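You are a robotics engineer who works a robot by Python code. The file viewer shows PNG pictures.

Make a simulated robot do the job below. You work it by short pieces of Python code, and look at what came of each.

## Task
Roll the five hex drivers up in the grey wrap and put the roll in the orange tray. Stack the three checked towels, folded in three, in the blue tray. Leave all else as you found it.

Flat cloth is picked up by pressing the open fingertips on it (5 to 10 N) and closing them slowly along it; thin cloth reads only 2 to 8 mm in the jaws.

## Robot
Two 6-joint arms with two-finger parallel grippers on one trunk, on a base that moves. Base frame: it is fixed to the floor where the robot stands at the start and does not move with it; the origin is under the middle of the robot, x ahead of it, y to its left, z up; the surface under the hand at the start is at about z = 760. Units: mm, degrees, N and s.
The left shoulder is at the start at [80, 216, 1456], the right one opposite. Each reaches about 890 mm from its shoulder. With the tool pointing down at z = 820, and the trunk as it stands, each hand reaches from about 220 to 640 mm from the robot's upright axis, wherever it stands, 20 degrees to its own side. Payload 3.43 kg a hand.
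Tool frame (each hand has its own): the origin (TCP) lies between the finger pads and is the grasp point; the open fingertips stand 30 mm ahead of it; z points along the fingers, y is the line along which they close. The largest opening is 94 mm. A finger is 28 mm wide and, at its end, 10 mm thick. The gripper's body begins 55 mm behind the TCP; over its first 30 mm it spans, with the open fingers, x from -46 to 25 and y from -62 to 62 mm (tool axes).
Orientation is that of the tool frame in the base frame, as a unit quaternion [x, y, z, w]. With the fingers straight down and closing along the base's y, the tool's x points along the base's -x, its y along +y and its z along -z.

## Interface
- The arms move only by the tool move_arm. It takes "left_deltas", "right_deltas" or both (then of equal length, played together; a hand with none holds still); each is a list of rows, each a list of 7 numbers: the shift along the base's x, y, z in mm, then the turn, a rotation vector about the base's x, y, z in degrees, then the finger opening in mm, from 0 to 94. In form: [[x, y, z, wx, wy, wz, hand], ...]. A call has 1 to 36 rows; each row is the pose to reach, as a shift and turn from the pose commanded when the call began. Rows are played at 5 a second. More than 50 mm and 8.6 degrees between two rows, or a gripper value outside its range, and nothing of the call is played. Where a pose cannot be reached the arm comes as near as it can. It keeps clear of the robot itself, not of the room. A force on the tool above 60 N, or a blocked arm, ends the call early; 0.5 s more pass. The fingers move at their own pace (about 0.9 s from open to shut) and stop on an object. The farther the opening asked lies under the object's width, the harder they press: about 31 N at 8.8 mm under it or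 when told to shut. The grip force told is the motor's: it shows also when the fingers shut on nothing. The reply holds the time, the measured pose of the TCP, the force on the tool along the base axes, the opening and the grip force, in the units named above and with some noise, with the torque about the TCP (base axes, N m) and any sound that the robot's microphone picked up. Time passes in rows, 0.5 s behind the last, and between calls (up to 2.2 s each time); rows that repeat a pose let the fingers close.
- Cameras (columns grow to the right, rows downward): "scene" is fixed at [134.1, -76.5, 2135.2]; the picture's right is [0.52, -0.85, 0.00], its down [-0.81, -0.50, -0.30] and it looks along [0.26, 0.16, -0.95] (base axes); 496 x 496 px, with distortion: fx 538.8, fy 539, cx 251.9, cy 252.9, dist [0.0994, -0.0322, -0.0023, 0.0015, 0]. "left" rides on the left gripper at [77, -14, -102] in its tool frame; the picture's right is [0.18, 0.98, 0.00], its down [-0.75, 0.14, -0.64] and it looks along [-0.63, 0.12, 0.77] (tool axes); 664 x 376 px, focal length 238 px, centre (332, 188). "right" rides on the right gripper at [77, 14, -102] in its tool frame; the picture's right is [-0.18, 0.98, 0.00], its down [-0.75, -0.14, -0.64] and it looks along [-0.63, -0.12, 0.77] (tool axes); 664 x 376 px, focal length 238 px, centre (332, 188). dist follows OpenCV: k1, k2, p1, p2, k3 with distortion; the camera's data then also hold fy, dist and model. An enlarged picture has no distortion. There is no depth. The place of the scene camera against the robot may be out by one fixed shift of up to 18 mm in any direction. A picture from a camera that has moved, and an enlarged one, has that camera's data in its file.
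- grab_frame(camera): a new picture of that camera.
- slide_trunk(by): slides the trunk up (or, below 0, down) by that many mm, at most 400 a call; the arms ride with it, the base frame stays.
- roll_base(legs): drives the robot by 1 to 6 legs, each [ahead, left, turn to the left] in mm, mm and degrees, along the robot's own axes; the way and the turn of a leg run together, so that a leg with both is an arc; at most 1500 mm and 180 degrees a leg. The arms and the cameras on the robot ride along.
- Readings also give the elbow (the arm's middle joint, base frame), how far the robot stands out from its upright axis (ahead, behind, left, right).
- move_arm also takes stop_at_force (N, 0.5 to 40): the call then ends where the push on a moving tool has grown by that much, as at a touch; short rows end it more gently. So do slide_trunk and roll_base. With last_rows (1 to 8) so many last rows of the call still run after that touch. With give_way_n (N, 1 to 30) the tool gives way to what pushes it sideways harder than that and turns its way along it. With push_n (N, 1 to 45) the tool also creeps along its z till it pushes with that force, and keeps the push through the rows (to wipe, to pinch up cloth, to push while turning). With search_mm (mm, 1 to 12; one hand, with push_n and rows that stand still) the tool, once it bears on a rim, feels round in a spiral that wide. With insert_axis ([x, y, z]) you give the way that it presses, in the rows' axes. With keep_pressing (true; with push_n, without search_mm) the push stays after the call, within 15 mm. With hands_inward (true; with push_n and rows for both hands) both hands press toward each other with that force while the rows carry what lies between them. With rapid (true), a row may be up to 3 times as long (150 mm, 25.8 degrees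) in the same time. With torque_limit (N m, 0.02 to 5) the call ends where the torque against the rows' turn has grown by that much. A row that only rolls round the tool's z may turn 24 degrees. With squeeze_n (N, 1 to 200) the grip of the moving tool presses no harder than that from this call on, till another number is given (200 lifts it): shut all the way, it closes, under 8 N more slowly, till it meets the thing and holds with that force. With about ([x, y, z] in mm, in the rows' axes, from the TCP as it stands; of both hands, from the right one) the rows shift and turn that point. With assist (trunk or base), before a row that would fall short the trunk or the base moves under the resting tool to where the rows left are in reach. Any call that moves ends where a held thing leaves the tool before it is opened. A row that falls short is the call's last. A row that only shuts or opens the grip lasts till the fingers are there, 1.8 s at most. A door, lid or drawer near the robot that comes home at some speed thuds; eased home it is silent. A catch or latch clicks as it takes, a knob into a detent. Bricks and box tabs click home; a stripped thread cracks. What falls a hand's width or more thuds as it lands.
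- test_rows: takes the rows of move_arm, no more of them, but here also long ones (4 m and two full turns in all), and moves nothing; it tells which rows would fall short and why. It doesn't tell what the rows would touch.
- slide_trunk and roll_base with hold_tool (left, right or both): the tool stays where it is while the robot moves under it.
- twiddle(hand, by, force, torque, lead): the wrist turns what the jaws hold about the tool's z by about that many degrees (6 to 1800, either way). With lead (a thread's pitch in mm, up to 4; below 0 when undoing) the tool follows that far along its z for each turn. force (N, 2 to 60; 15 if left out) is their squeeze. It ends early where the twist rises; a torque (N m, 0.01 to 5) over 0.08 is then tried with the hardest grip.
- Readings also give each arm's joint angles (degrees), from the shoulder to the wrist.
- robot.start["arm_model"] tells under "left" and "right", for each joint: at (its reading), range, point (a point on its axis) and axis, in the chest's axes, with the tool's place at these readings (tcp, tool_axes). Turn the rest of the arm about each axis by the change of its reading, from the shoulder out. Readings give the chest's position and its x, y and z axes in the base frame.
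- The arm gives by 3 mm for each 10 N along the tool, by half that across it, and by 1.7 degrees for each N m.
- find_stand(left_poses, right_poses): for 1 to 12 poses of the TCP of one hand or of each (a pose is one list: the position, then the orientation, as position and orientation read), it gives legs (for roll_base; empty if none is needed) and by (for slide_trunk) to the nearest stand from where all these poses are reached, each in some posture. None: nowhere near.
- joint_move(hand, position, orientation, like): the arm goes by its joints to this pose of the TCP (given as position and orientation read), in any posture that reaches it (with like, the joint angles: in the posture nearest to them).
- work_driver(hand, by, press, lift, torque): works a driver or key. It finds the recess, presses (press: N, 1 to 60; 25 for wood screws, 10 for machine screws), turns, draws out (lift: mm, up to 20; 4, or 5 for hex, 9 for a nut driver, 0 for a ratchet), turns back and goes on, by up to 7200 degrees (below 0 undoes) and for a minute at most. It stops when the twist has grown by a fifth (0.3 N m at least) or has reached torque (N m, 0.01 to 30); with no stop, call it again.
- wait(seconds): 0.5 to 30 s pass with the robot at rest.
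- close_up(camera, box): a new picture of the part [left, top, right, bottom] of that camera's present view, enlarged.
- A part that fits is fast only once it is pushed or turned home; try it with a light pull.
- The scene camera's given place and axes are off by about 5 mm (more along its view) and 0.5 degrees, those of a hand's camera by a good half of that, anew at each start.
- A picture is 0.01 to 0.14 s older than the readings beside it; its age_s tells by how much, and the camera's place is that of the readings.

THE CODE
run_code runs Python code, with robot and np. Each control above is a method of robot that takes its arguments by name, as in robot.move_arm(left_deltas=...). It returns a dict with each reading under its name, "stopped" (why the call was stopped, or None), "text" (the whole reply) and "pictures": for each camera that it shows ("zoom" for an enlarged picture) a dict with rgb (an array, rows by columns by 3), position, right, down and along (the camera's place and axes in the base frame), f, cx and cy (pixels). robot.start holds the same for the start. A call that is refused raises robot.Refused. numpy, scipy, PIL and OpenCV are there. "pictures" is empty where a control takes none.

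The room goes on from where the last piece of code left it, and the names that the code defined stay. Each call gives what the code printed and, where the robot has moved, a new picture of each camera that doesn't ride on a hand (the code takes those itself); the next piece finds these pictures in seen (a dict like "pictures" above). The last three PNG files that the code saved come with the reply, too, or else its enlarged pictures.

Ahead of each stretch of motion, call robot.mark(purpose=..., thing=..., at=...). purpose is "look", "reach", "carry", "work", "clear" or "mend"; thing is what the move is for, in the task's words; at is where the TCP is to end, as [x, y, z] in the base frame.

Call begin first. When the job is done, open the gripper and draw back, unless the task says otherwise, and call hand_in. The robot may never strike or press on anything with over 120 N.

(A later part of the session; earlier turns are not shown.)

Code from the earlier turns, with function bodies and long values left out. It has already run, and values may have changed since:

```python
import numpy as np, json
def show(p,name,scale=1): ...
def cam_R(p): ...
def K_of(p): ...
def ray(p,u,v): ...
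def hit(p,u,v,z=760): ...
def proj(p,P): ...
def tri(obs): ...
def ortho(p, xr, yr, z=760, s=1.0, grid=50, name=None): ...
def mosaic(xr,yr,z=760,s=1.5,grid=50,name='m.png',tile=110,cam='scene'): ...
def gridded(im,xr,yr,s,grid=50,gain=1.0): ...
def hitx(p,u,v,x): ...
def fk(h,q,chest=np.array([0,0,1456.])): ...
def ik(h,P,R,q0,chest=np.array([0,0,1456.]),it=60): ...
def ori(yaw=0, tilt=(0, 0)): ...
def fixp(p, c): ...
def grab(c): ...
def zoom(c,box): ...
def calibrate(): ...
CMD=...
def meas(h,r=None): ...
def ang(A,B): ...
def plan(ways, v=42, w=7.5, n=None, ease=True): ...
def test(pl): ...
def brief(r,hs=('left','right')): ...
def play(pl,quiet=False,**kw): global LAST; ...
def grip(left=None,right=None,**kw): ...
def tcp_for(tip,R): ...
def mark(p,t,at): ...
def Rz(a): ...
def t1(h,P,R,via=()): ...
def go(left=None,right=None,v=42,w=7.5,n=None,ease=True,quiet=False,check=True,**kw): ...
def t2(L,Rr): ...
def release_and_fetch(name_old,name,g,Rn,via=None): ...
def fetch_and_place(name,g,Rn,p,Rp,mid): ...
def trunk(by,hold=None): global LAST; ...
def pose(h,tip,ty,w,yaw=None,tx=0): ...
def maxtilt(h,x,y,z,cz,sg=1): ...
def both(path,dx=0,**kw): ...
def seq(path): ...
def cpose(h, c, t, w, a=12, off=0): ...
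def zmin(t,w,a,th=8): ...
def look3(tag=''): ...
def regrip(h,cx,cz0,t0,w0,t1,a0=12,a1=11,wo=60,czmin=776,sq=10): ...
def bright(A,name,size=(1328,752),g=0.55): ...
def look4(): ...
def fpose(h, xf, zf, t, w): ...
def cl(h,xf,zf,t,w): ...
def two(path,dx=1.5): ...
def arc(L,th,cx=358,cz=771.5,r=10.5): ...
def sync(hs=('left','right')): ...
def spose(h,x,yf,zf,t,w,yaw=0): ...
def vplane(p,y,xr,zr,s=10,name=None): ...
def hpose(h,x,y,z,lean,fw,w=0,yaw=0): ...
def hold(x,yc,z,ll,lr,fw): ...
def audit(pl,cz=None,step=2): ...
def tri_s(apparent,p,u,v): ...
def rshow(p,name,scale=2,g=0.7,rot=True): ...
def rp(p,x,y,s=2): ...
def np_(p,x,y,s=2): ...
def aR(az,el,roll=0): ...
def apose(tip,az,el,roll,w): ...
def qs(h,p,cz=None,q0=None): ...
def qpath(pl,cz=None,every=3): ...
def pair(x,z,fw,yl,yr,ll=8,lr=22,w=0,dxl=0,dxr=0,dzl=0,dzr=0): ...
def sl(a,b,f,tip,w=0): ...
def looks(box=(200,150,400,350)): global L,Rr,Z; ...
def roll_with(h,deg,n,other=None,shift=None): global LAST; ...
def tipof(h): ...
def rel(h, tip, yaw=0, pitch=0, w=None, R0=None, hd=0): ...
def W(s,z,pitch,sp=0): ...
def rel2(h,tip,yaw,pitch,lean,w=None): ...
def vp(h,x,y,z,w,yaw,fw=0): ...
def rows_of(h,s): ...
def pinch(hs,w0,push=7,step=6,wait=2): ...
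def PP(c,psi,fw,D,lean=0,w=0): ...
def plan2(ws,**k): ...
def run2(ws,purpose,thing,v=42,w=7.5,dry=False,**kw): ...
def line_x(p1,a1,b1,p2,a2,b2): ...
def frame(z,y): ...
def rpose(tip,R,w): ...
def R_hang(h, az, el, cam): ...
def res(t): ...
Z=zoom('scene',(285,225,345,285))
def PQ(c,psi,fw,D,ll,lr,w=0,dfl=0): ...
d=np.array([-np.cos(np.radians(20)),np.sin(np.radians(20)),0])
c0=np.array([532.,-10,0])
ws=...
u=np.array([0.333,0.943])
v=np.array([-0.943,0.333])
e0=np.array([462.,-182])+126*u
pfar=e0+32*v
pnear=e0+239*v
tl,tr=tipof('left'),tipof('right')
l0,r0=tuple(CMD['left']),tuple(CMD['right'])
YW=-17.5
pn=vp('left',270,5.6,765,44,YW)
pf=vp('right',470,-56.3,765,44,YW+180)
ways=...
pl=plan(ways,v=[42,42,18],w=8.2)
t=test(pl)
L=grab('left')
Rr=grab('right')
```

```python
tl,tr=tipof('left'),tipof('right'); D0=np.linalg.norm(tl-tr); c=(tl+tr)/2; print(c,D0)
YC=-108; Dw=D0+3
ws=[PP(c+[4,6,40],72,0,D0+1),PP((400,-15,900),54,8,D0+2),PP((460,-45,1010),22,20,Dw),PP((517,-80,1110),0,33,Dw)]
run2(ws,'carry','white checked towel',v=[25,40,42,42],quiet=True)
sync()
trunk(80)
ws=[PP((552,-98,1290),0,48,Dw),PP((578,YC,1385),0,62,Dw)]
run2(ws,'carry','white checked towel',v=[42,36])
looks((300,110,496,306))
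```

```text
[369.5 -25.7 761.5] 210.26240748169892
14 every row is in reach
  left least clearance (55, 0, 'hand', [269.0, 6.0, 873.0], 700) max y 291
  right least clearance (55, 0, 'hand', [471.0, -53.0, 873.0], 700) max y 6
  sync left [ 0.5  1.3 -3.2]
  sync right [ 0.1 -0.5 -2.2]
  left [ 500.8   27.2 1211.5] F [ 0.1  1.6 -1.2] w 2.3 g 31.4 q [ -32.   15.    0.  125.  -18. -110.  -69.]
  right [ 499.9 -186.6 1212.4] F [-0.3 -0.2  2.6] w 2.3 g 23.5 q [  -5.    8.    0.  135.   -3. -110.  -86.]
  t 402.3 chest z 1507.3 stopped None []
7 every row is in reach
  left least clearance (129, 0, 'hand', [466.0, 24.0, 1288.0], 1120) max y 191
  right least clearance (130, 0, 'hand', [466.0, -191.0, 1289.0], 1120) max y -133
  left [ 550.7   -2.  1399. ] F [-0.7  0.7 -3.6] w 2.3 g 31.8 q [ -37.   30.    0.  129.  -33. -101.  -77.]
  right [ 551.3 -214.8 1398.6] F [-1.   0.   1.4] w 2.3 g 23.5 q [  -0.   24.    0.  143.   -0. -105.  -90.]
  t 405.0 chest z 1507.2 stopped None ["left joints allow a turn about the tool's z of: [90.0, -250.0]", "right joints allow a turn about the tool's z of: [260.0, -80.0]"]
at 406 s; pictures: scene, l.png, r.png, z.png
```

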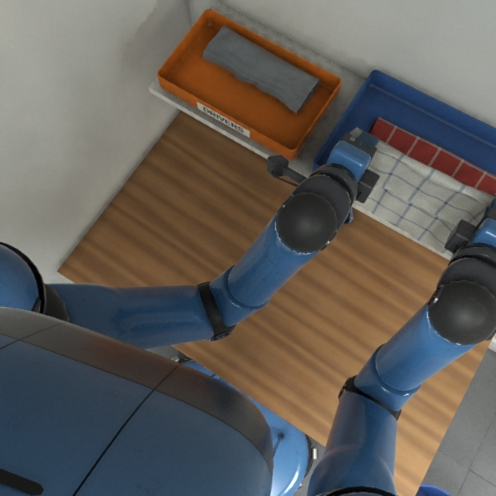

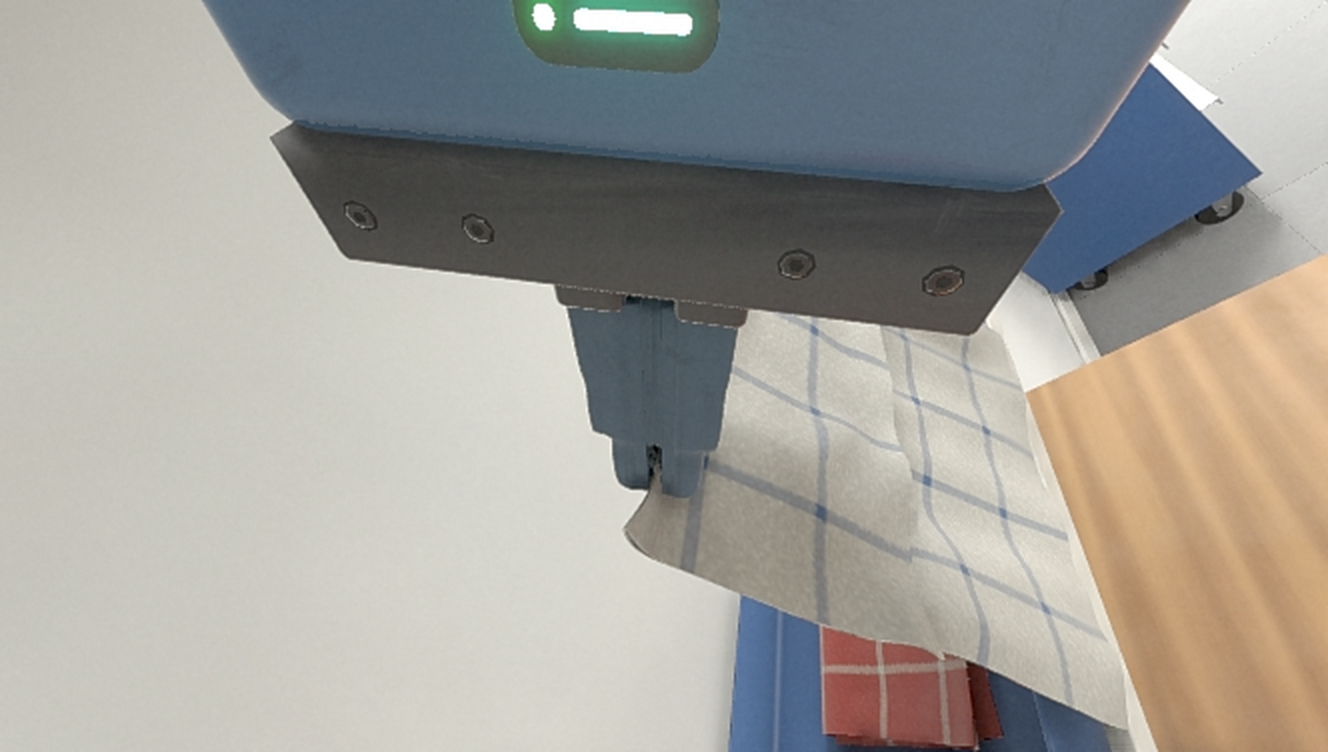

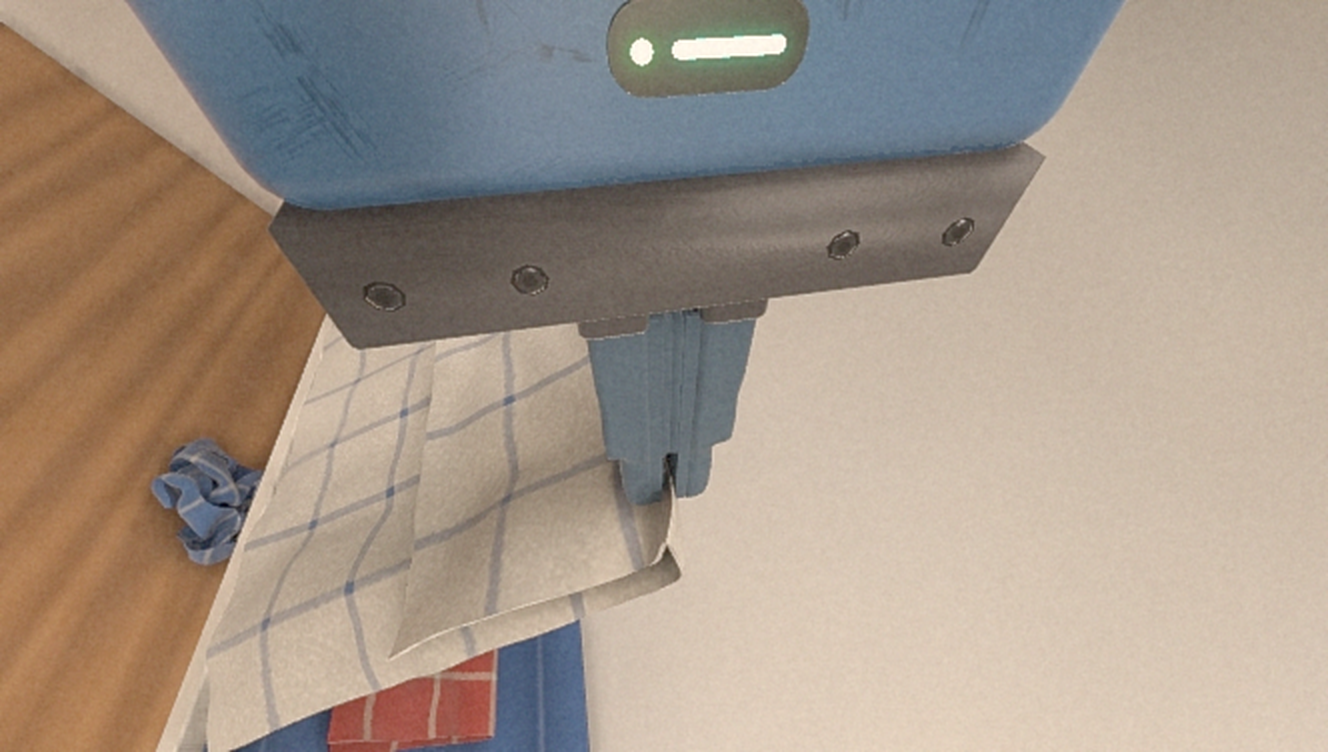

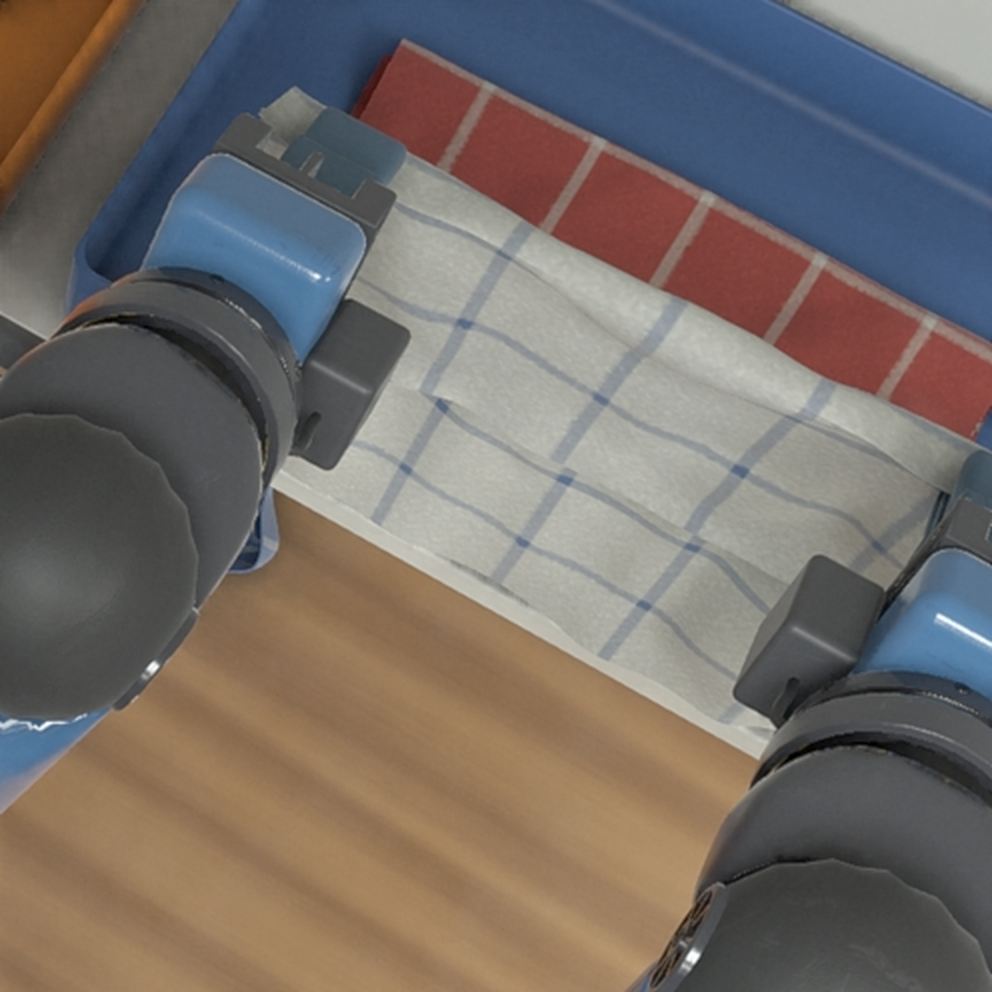

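```python
ws=[PP((640,YC,1358),0,55,Dw),PP((710,YC,1315),0,49,Dw),PP((778,YC,1263),0,45,Dw),PP((822,YC,1236),0,42,Dw)]
run2(ws,'work','white checked towel',v=[28,30,28,22])
looks((320,80,496,256))
```

```text
12 every row is in reach
  left least clearance (53, 11, 'hand', [755.0, -1.0, 1310.0], 0) max y 155
  right least clearance (53, 11, 'hand', [755.0, -215.0, 1310.0], 0) max y -157
  left [ 801.    -1.8 1257.9] F [ 0.   1.2 -1.3] w 2.3 g 30.5 q [-20.  54.   0.  58. -14. -72. -70.]
  right [ 801.2 -214.2 1257.9] F [-1.6 -0.4  0.3] w 2.3 g 23.4 q [ -0.  46.   0.  73.  -0. -77. -90.]
  t 409.2 chest z 1507.3 stopped None ["left joints allow a turn about the tool's z of: [100.0, -240.0]", "right joints allow a turn about the tool's z of: [260.0, -80.0]"]
at 409 s; pictures: scene, l.png, r.png, z.png
```

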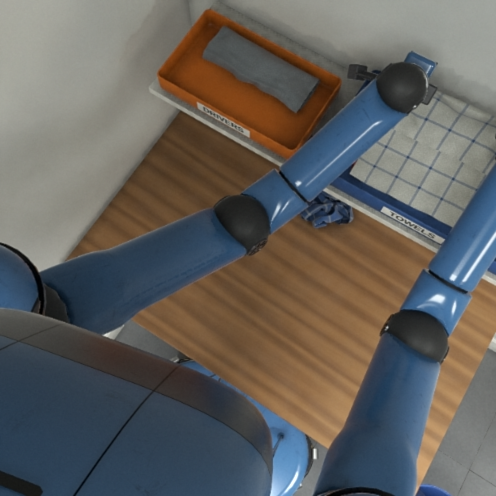

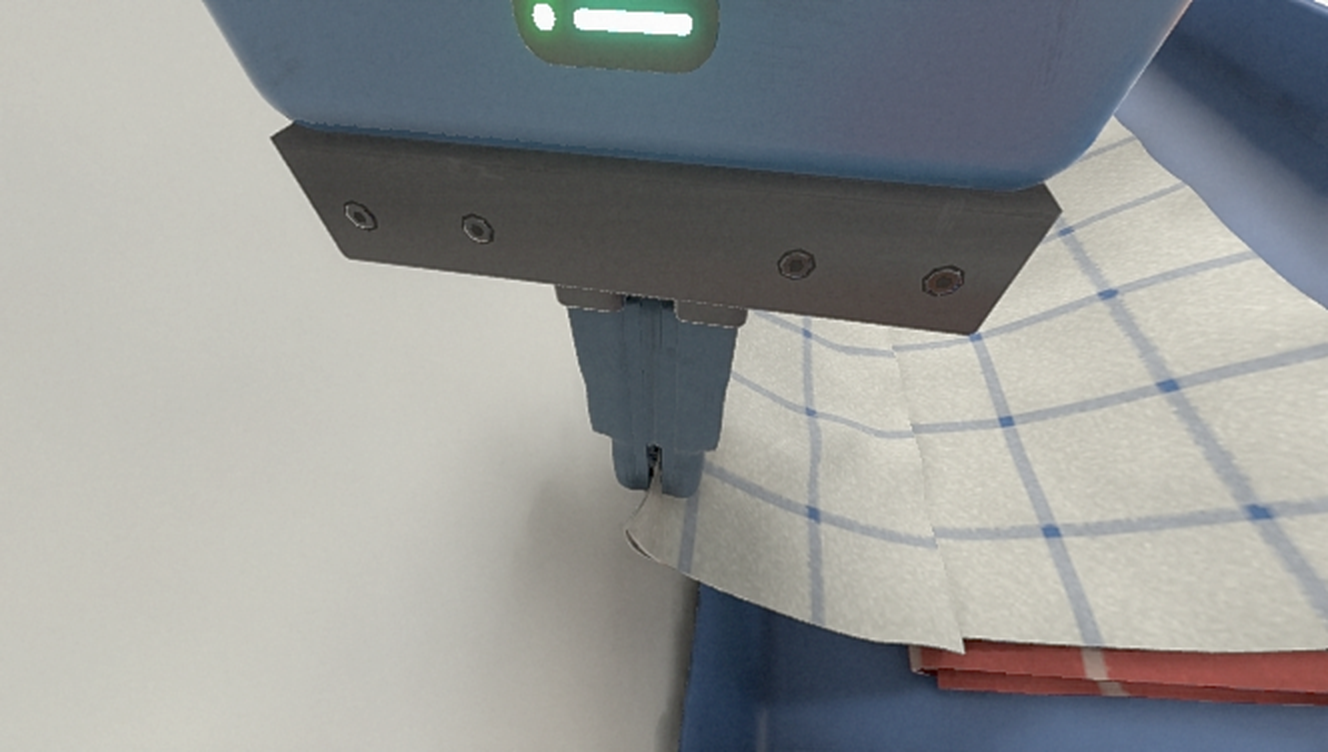

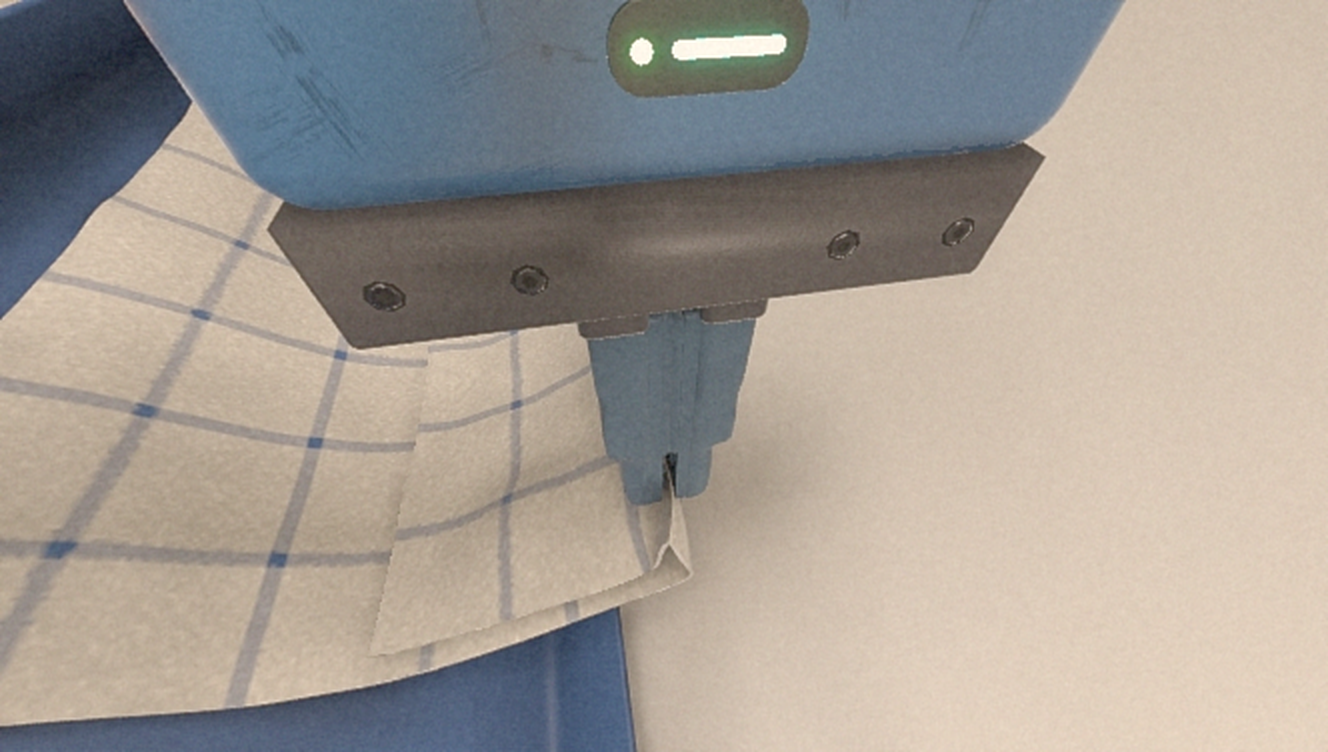

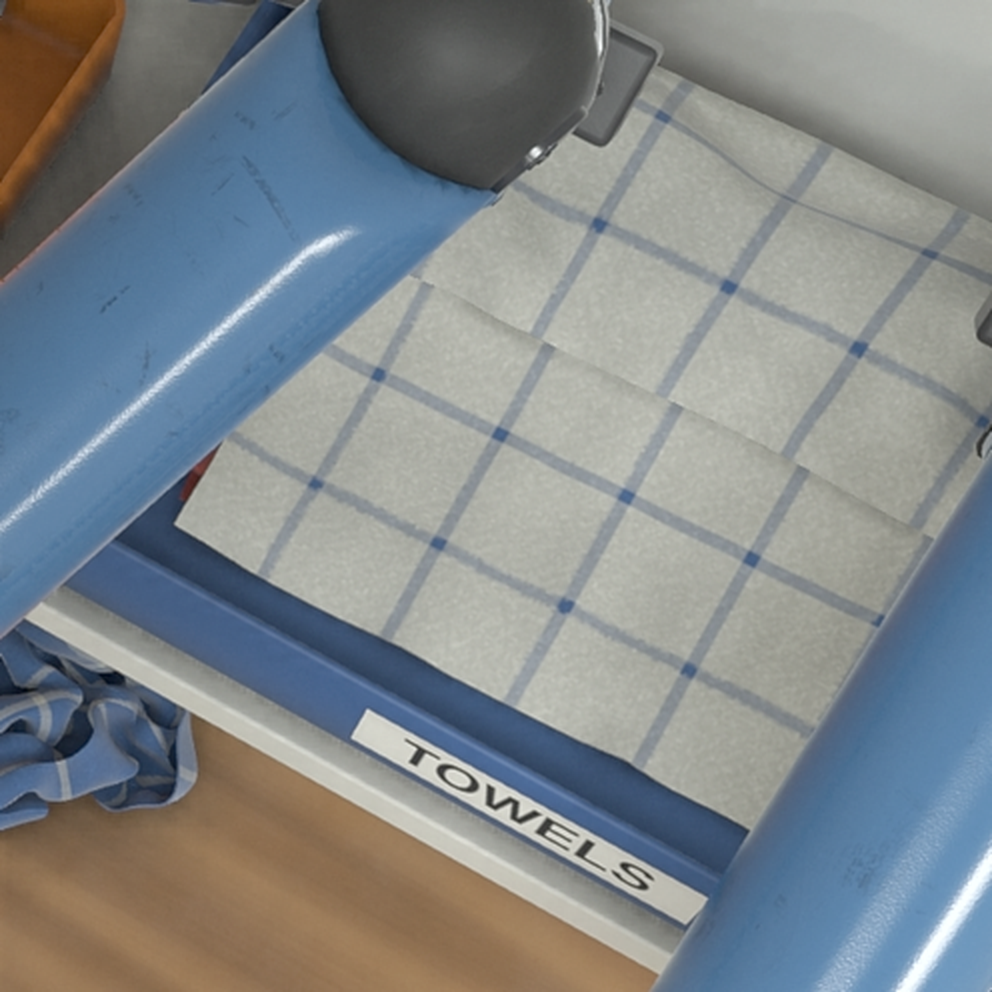

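```python
for nm,a,b in [('s1 L1',(1258,512),(315,484)),('s1 L2',(1168,385),(438,543)),('s1 L3',(1108,293),(565,606)),('s2 L2',(1006,421),(500,434)),('edge L3',(1252,255),(510,702)),('A edge',(912,432),(545,342)),('A s1',(811,412),(600,225))]:
    print(nm,tri([rp(L,*a),np_(Z,*b)]))
for nm,a,b in [('s1 R2',(146,410),(688,670)),('s2 R2',(316,442),(751,558)),('edge R3',(46,273),(510,702))]:
    print(nm,tri([rp(Rr,*a),np_(Z,*b)]))
for q in[(176,522),(262,577),(385,640),(510,702),(640,770),(748,830)]: print(hit(*np_(Z,*q),1129))
print('red corner',hit(*np_(Z,181,495),1115),hit(*np_(Z,193,472),1125),'red loop',hit(*rp(L,910,650),1120))
```

```text
s1 L1 (array([ 693.9,  -14.5, 1119. ]), [0.34356508874982733, 0.343565088749862])
s1 L2 (array([ 696.1,  -63.3, 1119.1]), [0.5785553968917795, 0.5785553968917333])
s1 L3 (array([ 697. , -113.4, 1120.2]), [0.7188872532320447, 0.7188872532323201])
s2 L2 (array([ 745.6,  -62.5, 1121. ]), [0.7458702812089998, 0.7458702812089356])
edge L3 (array([ 656. , -113.5, 1115.1]), [0.8063201752945213, 0.80632017529447])
A edge (array([ 779.2,  -59.6, 1133.7]), [1.2657726261546638, 1.2657726261547937])
A s1 (array([ 807.5,  -55.9, 1170.3]), [1.1282818732711164, 1.1282818732714335])
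s1 R2 (array([ 698.4, -162.2, 1120.2]), [0.024054211158225005, 0.024054211158375225])
s2 R2 (array([ 747.9, -162.2, 1122.8]), [0.36607605244344554, 0.36607605244325714])
edge R3 (array([ 655.9, -114. , 1116.6]), [0.08486636014890861, 0.0848663601489577])
[ 649.1   20.  1129. ]
[ 646.2  -16.5 1129. ]
[ 647.5  -65.1 1129. ]
[ 649.6 -113.5 1129. ]
[ 650.4 -163.7 1129. ]
[ 650.  -205.4 1129. ]
red corner [ 666.8   24.9 1115. ] [ 671.9   24.7 1125. ] red loop [ 795.4   24.1 1120. ]
at 409 s; pictures: none, as the robot has not moved
```

```python
ws=[PP((836,YC,1236),0,43,Dw),PP((829,YC,1227),0,42,Dw),PP((790,YC,1216),0,41,Dw),PP((745,YC,1186),0,38,Dw),PP((700,YC,1150),0,35,Dw)]
run2(ws,'work','white checked towel',v=[8,12,22,24,22])
A=zoom('left',(220,30,440,190)); rshow(A,'l.png',2,0.9)
B=zoom('right',(220,30,440,190)); rshow(B,'r.png',2,0.9)
Z=zoom('scene',(340,100,496,256)); rshow(Z,'z.png',2,0.9,False)
```

```text
11 every row is in reach
  left least clearance (10, 10, 'hand', [643.0, -1.0, 1232.0], 1120) max y 168
  right least clearance (10, 10, 'hand', [643.0, -215.0, 1232.0], 1120) max y -157
  left [ 682.3   -2.1 1174. ] F [ 0.8  1.9 -0.3] w 2.3 g 30.7 q [-24.  34.   0.  84. -14. -85. -68.]
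  right [ 682.9 -214.6 1174. ] F [ 0.  -0.3  2. ] w 2.3 g 23.4 q [ -0.  27.   0.  96.   0. -88. -90.]
  t 411.9 chest z 1507.3 stopped None ["left joints allow a turn about the tool's z of: [100.0, -240.0]", "right joints allow a turn about the tool's z of: [260.0, -80.0]"]
at 412 s; pictures: scene, l.png, r.png, z.png
```

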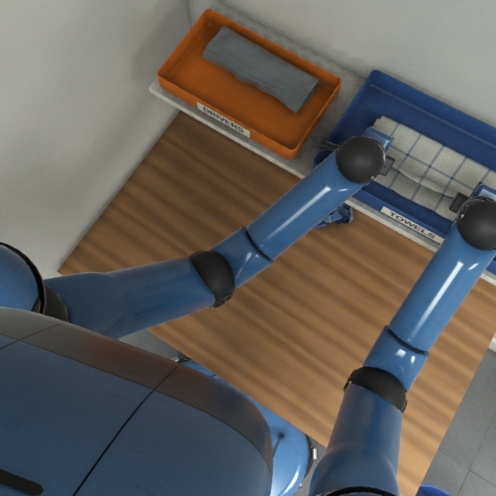

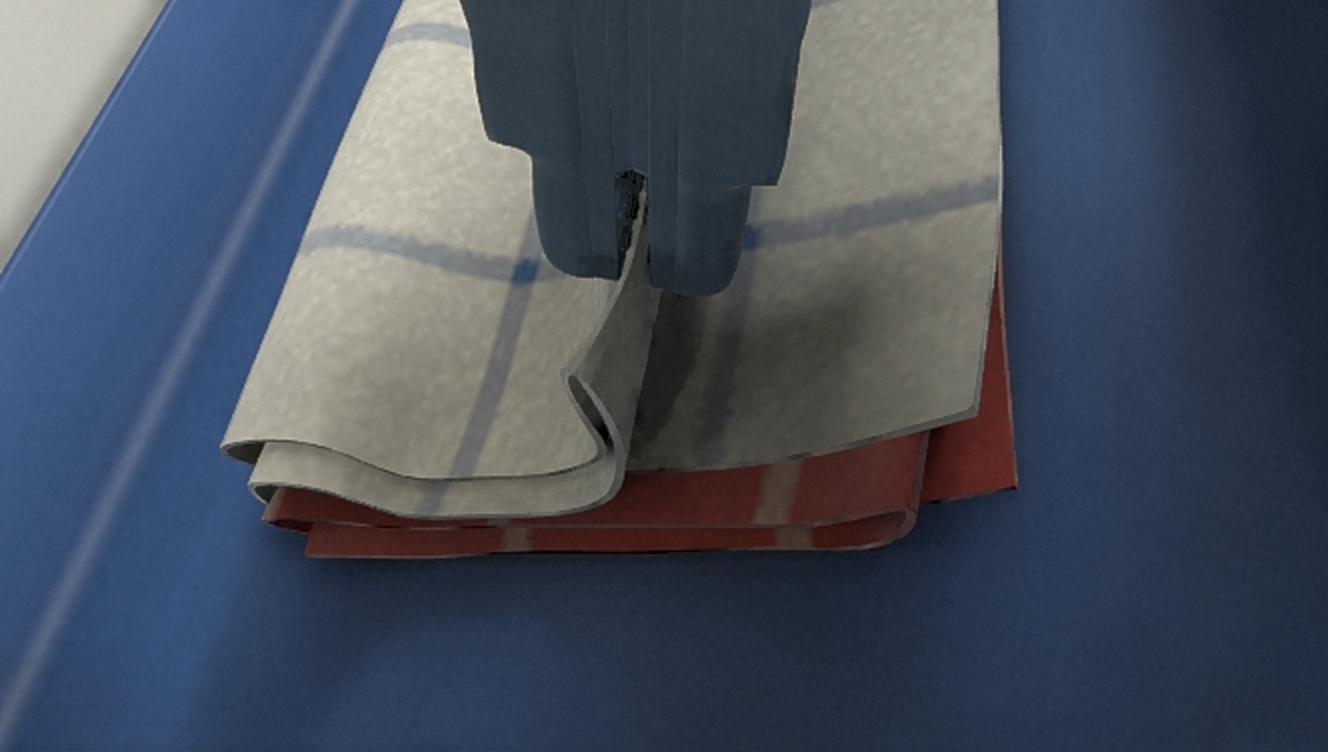

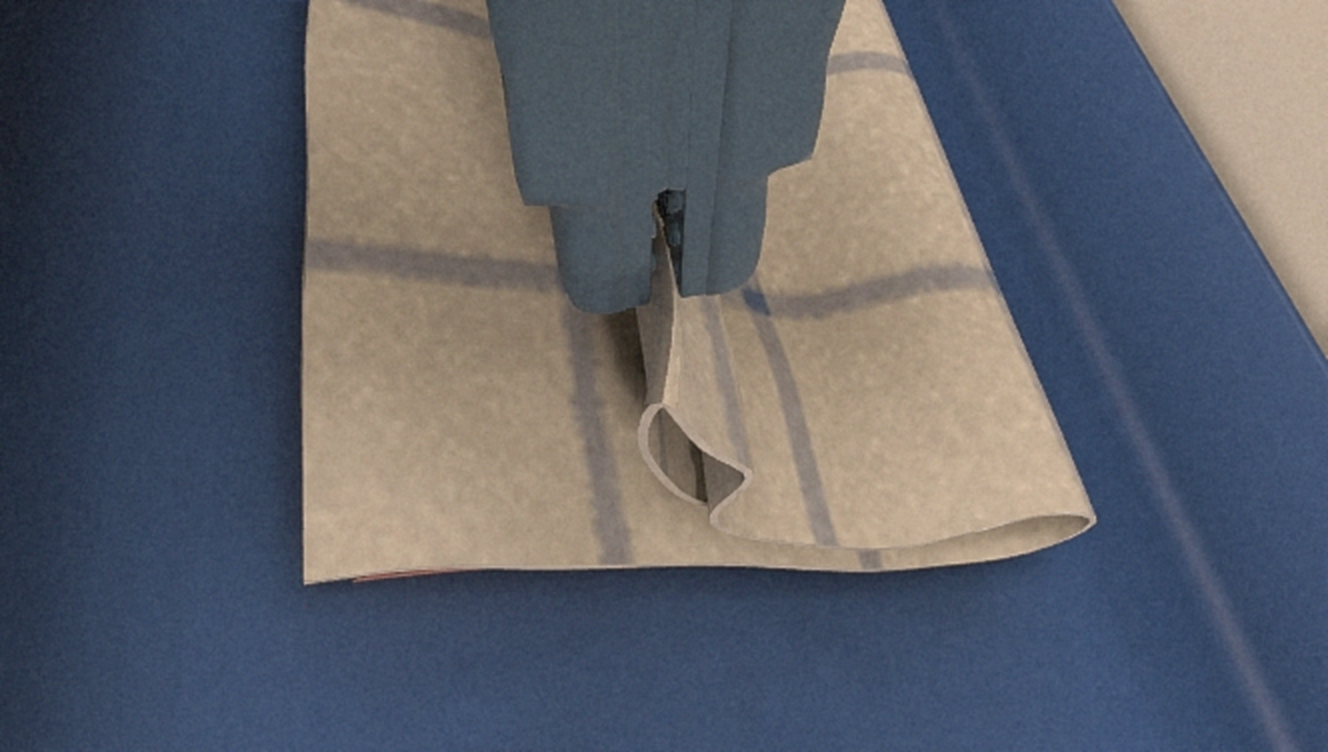

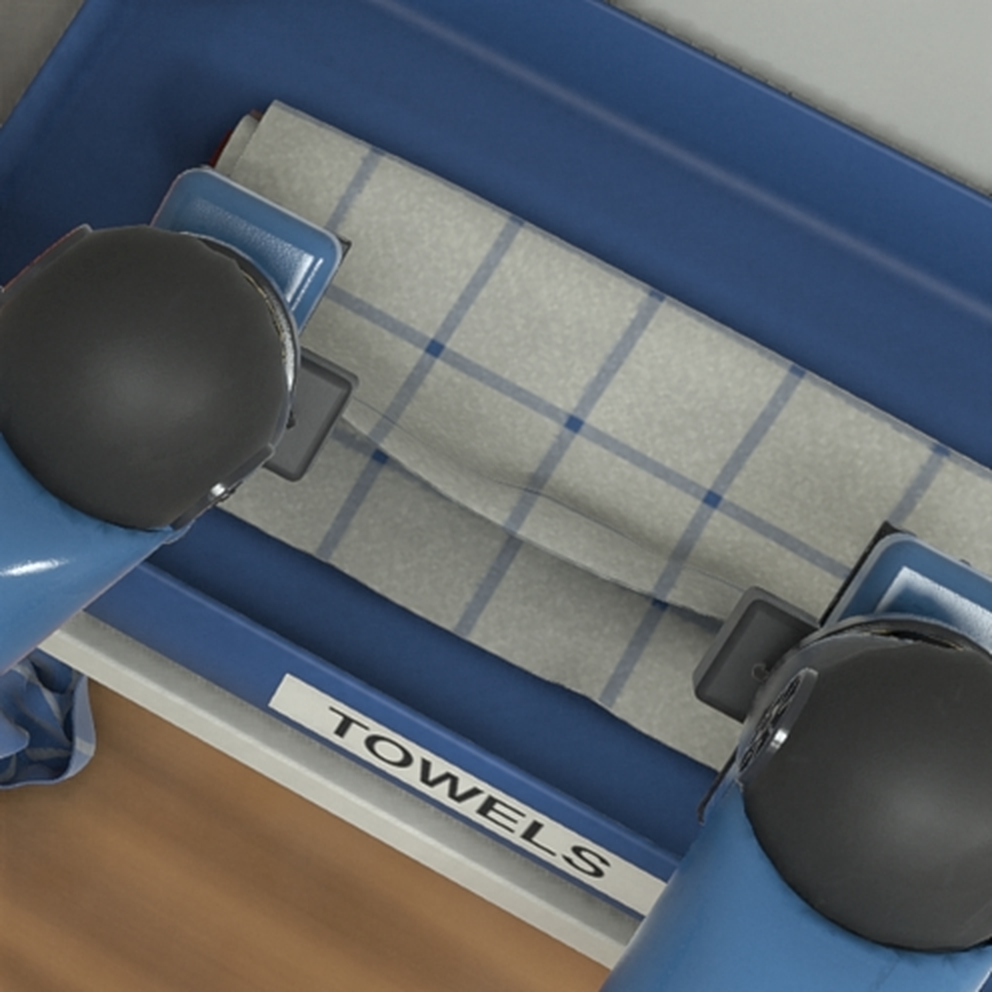

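```python
eb=[hit(*np_(Z,*q),1121) for q in[(225,512),(320,557),(460,637),(605,708),(712,772)]]; print(np.array(eb))
for q in[(275,100),(520,218),(800,370),(985,475)]: print(hit(*np_(Z,*q),1129))
xb=np.mean([e[0] for e in eb]); xf=xb+10; print(xb)
ws=[PP((xf+6,YC,1142),0,35,Dw),PP((xf,YC,1133),0,35,Dw)]
run2(ws,'work','white checked towel',v=[10,8],stop_at_force=10)
A=zoom('left',(220,30,440,190)); rshow(A,'l.png',2,0.9)
B=zoom('right',(220,30,440,190)); rshow(B,'r.png',2,0.9)
Z=zoom('scene',(340,100,496,256)); rshow(Z,'z.png',2,0.9,False)
```

```text
[[ 663.6  -29.4 1121. ]
 [ 665.6  -62.5 1121. ]
 [ 664.3 -112.8 1121. ]
 [ 666.5 -162.3 1121. ]
 [ 664.7 -200.  1121. ]]
[ 799.8   26.1 1129. ]
[ 802.8  -62.3 1129. ]
[ 800.5 -163.3 1129. ]
[ 797.5 -229.  1129. ]
664.9327190838428
5 every row is in reach
  left least clearance (-12, 4, 'hand', [618.0, -1.0, 1215.0], 1120) max y 174
  right least clearance (-12, 4, 'hand', [618.0, -215.0, 1215.0], 1120) max y -157
  left [ 657.8   -1.8 1157. ] F [ 0.8  1.2 -1. ] w 2.3 g 31.2 q [-25.  30.   0.  88. -14. -86. -68.]
  right [ 657.3 -214.1 1157.2] F [ 0.2 -2.4  1. ] w 2.3 g 22.9 q [ -0.  22.   0. 100.   0. -87. -90.]
  t 413.6 chest z 1507.3 stopped None ["left joints allow a turn about the tool's z of: [100.0, -240.0]", "right joints allow a turn about the tool's z of: [260.0, -80.0]"]
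at 414 s; pictures: scene, l.png, r.png, z.png
```

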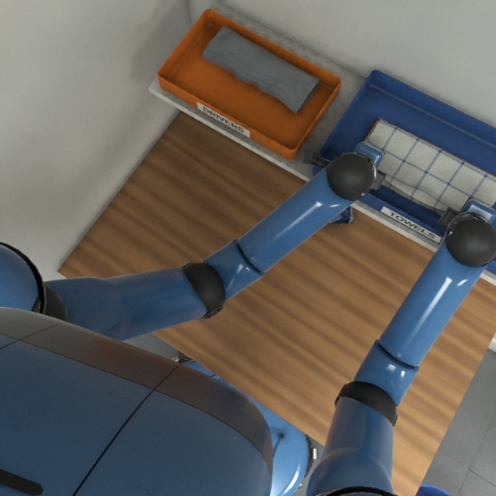

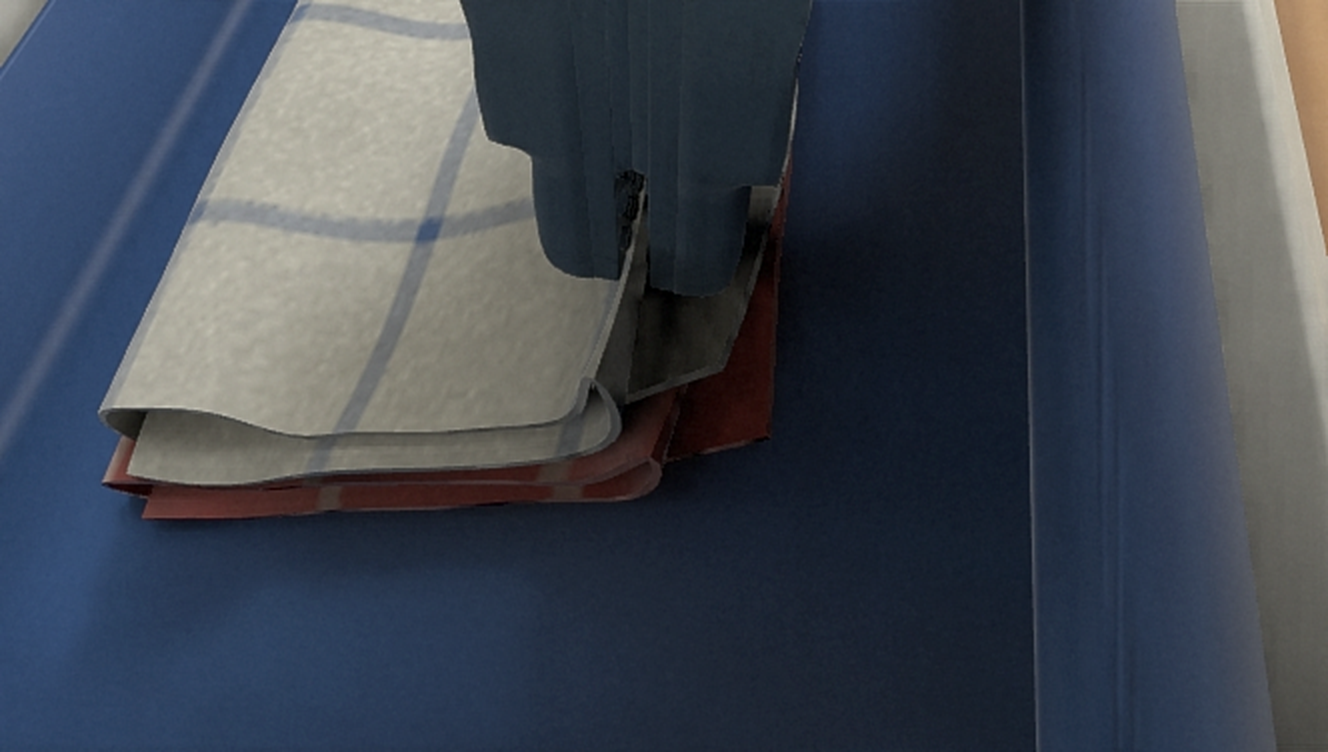

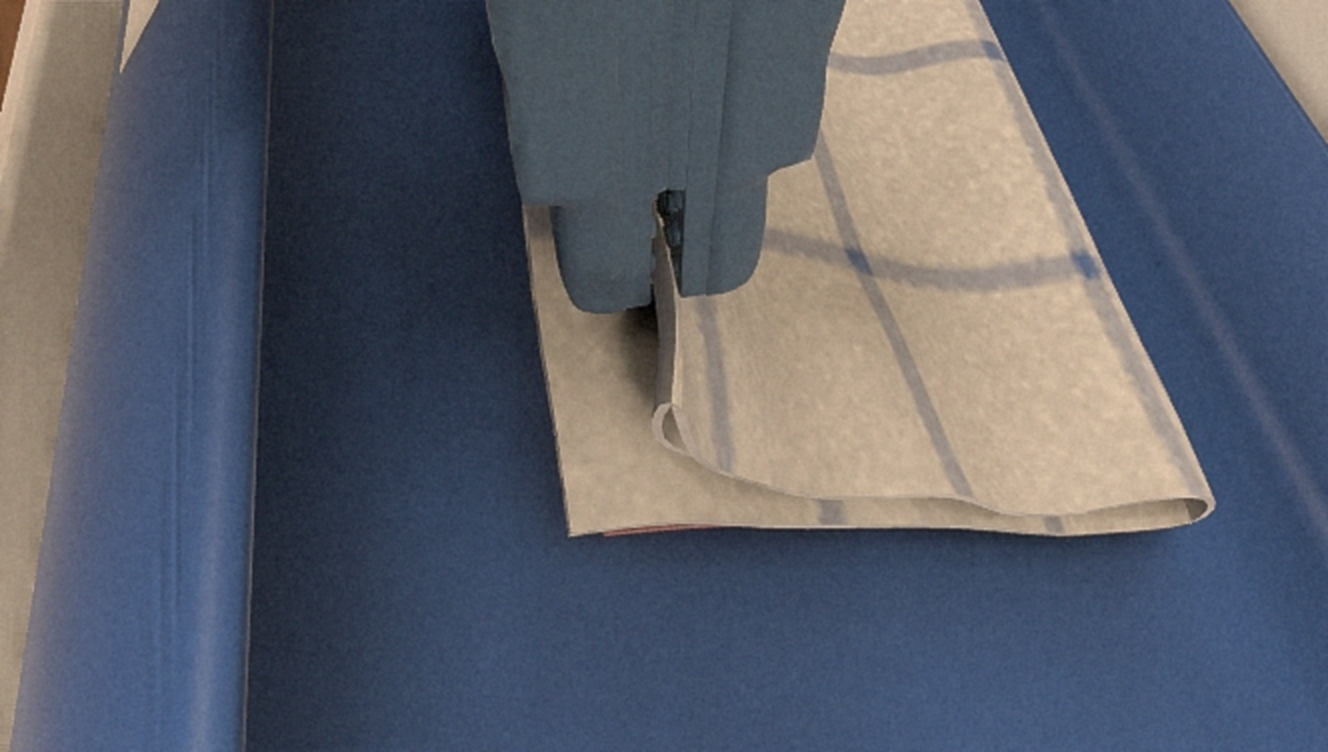

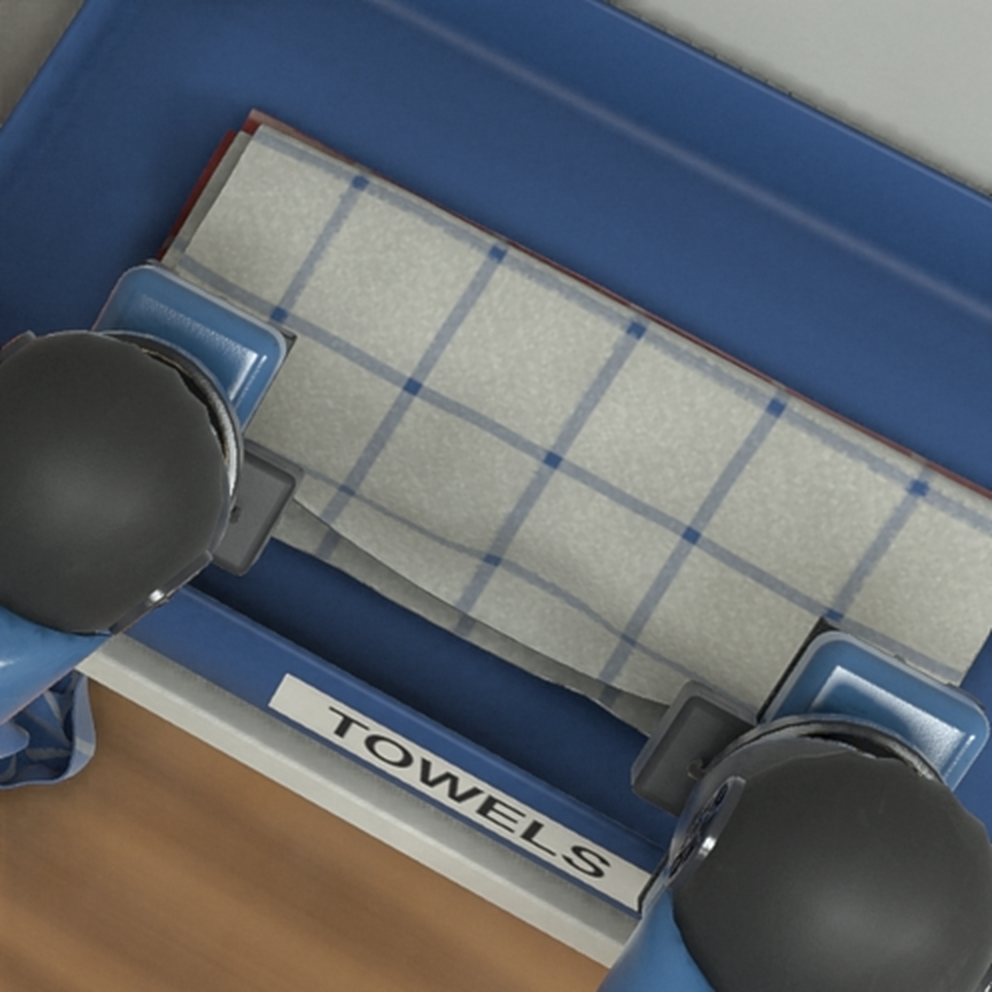

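```python
ws=[PP((xf+2,YC,1135),0,34,Dw,w=15),PP((xf+2,YC,1135),0,34,Dw,w=15),PP((663,YC,1161),0,34,Dw,w=16),PP((622,YC,1200),0,36,Dw+10,w=24),PP((545,YC+15,1195),0,36,250,w=30)]
run2(ws,'clear','white checked towel',v=[20,20,18,35,42])
m=mosaic((590,880),(-330,120),1125,s=2.5,grid=50,name='m.png')
SB=zoom('scene',(287,175,362,240)); rshow(SB,'b.png',2,0.7,False)
```

```text
8 every row is in reach
  left least clearance (-9, 0, 'hand', [621.0, -1.0, 1218.0], 1120) max y 196
  right least clearance (-9, 0, 'hand', [621.0, -215.0, 1218.0], 1120) max y -157
  left [ 526.2   31.7 1219.4] F [ 0.6  1.1 -1.8] w 30.3 g 0.0 q [ -30.   16.    0.  122.  -18. -106.  -70.]
  right [ 525.7 -217.4 1218.8] F [-0.8 -0.5  2.4] w 30.3 g 0.0 q [   0.   10.    0.  132.    0. -106.  -90.]
  t 416.3 chest z 1507.3 stopped None ["left joints allow a turn about the tool's z of: [100.0, -240.0]", "right joints allow a turn about the tool's z of: [260.0, -80.0]"]
at 416 s; pictures: scene, m.png, b.png
```

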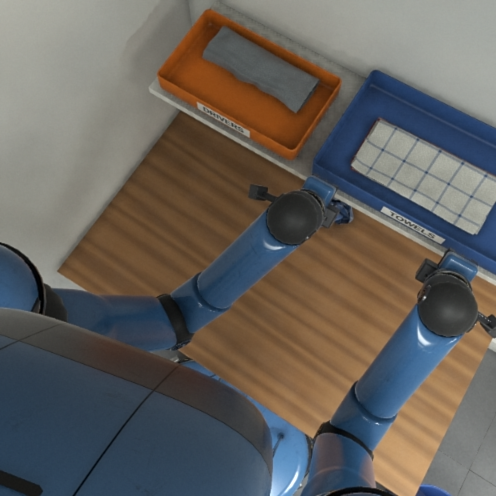

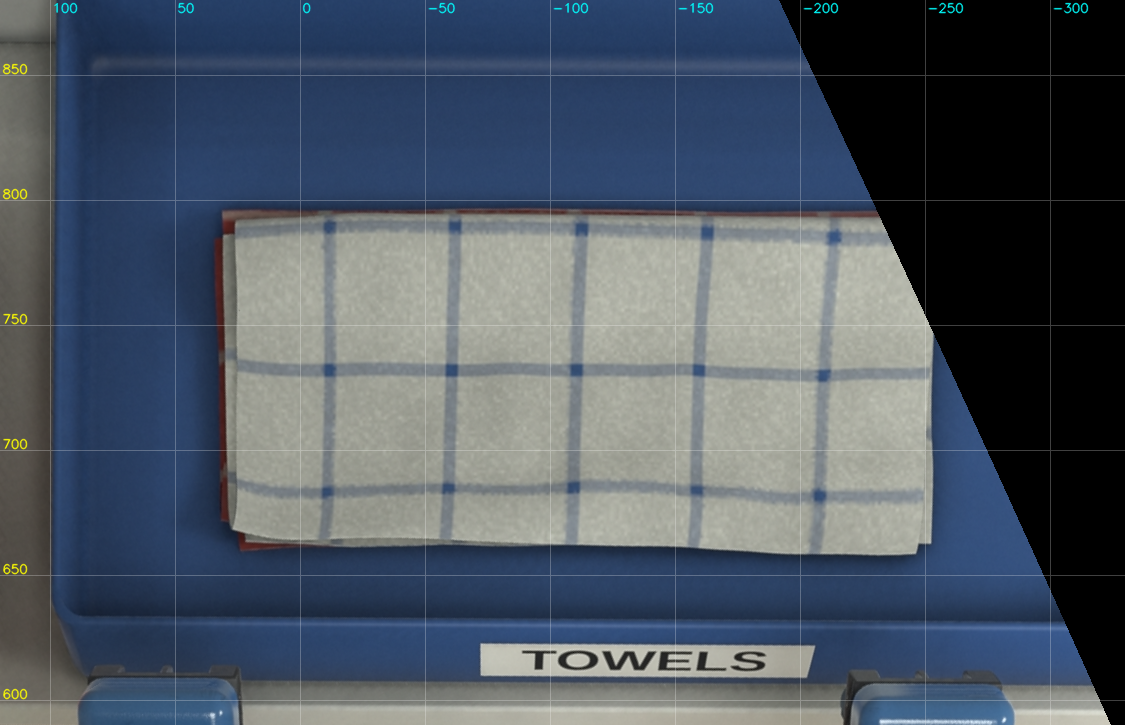

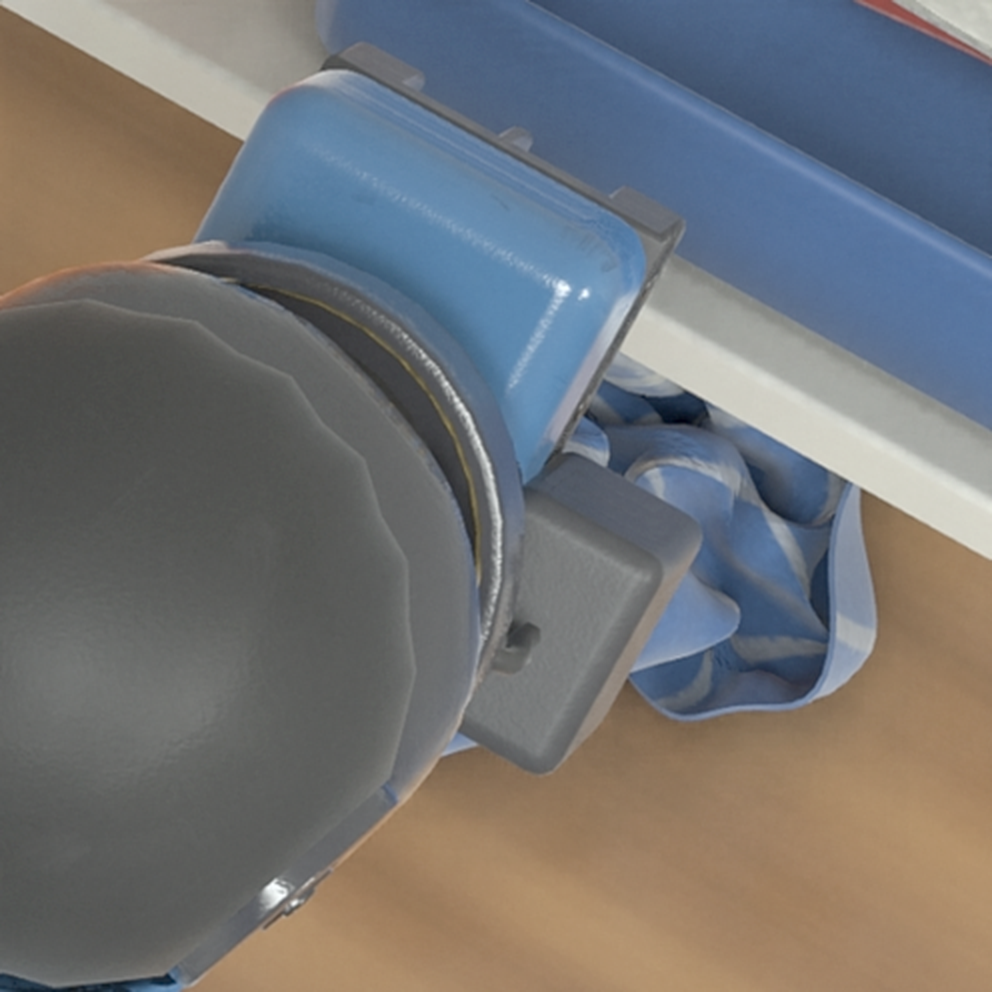

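```python
print(hit(*np_(SB,325,224),762))
wl=[hpose('left',535,90,1140,0,35,30,-65),hpose('left',545,175,1070,0,33,30,-25)]
wr=[hpose('right',505,-195,1150,6,36,36,85),hpose('right',480,-170,1095,14,36,44,75)]
pl=plan({'left':wl,'right':wr},w=8.2); t=test(pl); print(t); audit(pl)
assert 'every row is in reach' in t
mark('reach','blue checked towel',wl[-1][0]+[0,0,-170])
play(pl,quiet=True); trunk(-170)
L=grab('left'); rshow(L,'l.png',2,0.7)
Rr=grab('right'); rshow(Rr,'r.png',2,0.7)
```

```text
[747.1 122.7 762. ]
every row is in reach
  left least clearance (54, 8, 'hand', [491.0, 175.0, 1154.0], 1100) max y 258
  right least clearance (107, 0, 'hand', [478.0, -215.0, 1267.0], 1120) max y -136
  left [528.2 174.2 926.3] F [0.  0.8 0. ] w 30.3 g 0.0 q [ -7.   1.   0. 118.  -4. -87. -19.]
  right [ 461.8 -177.3  948.8] F [-1.5  0.1  1.5] w 42.9 g 0.1 q [  2. -10.   0. 132.  15. -86. -78.]
  t 422.0 chest z 1337.5 stopped None []
at 422 s; pictures: scene, l.png, r.png
```

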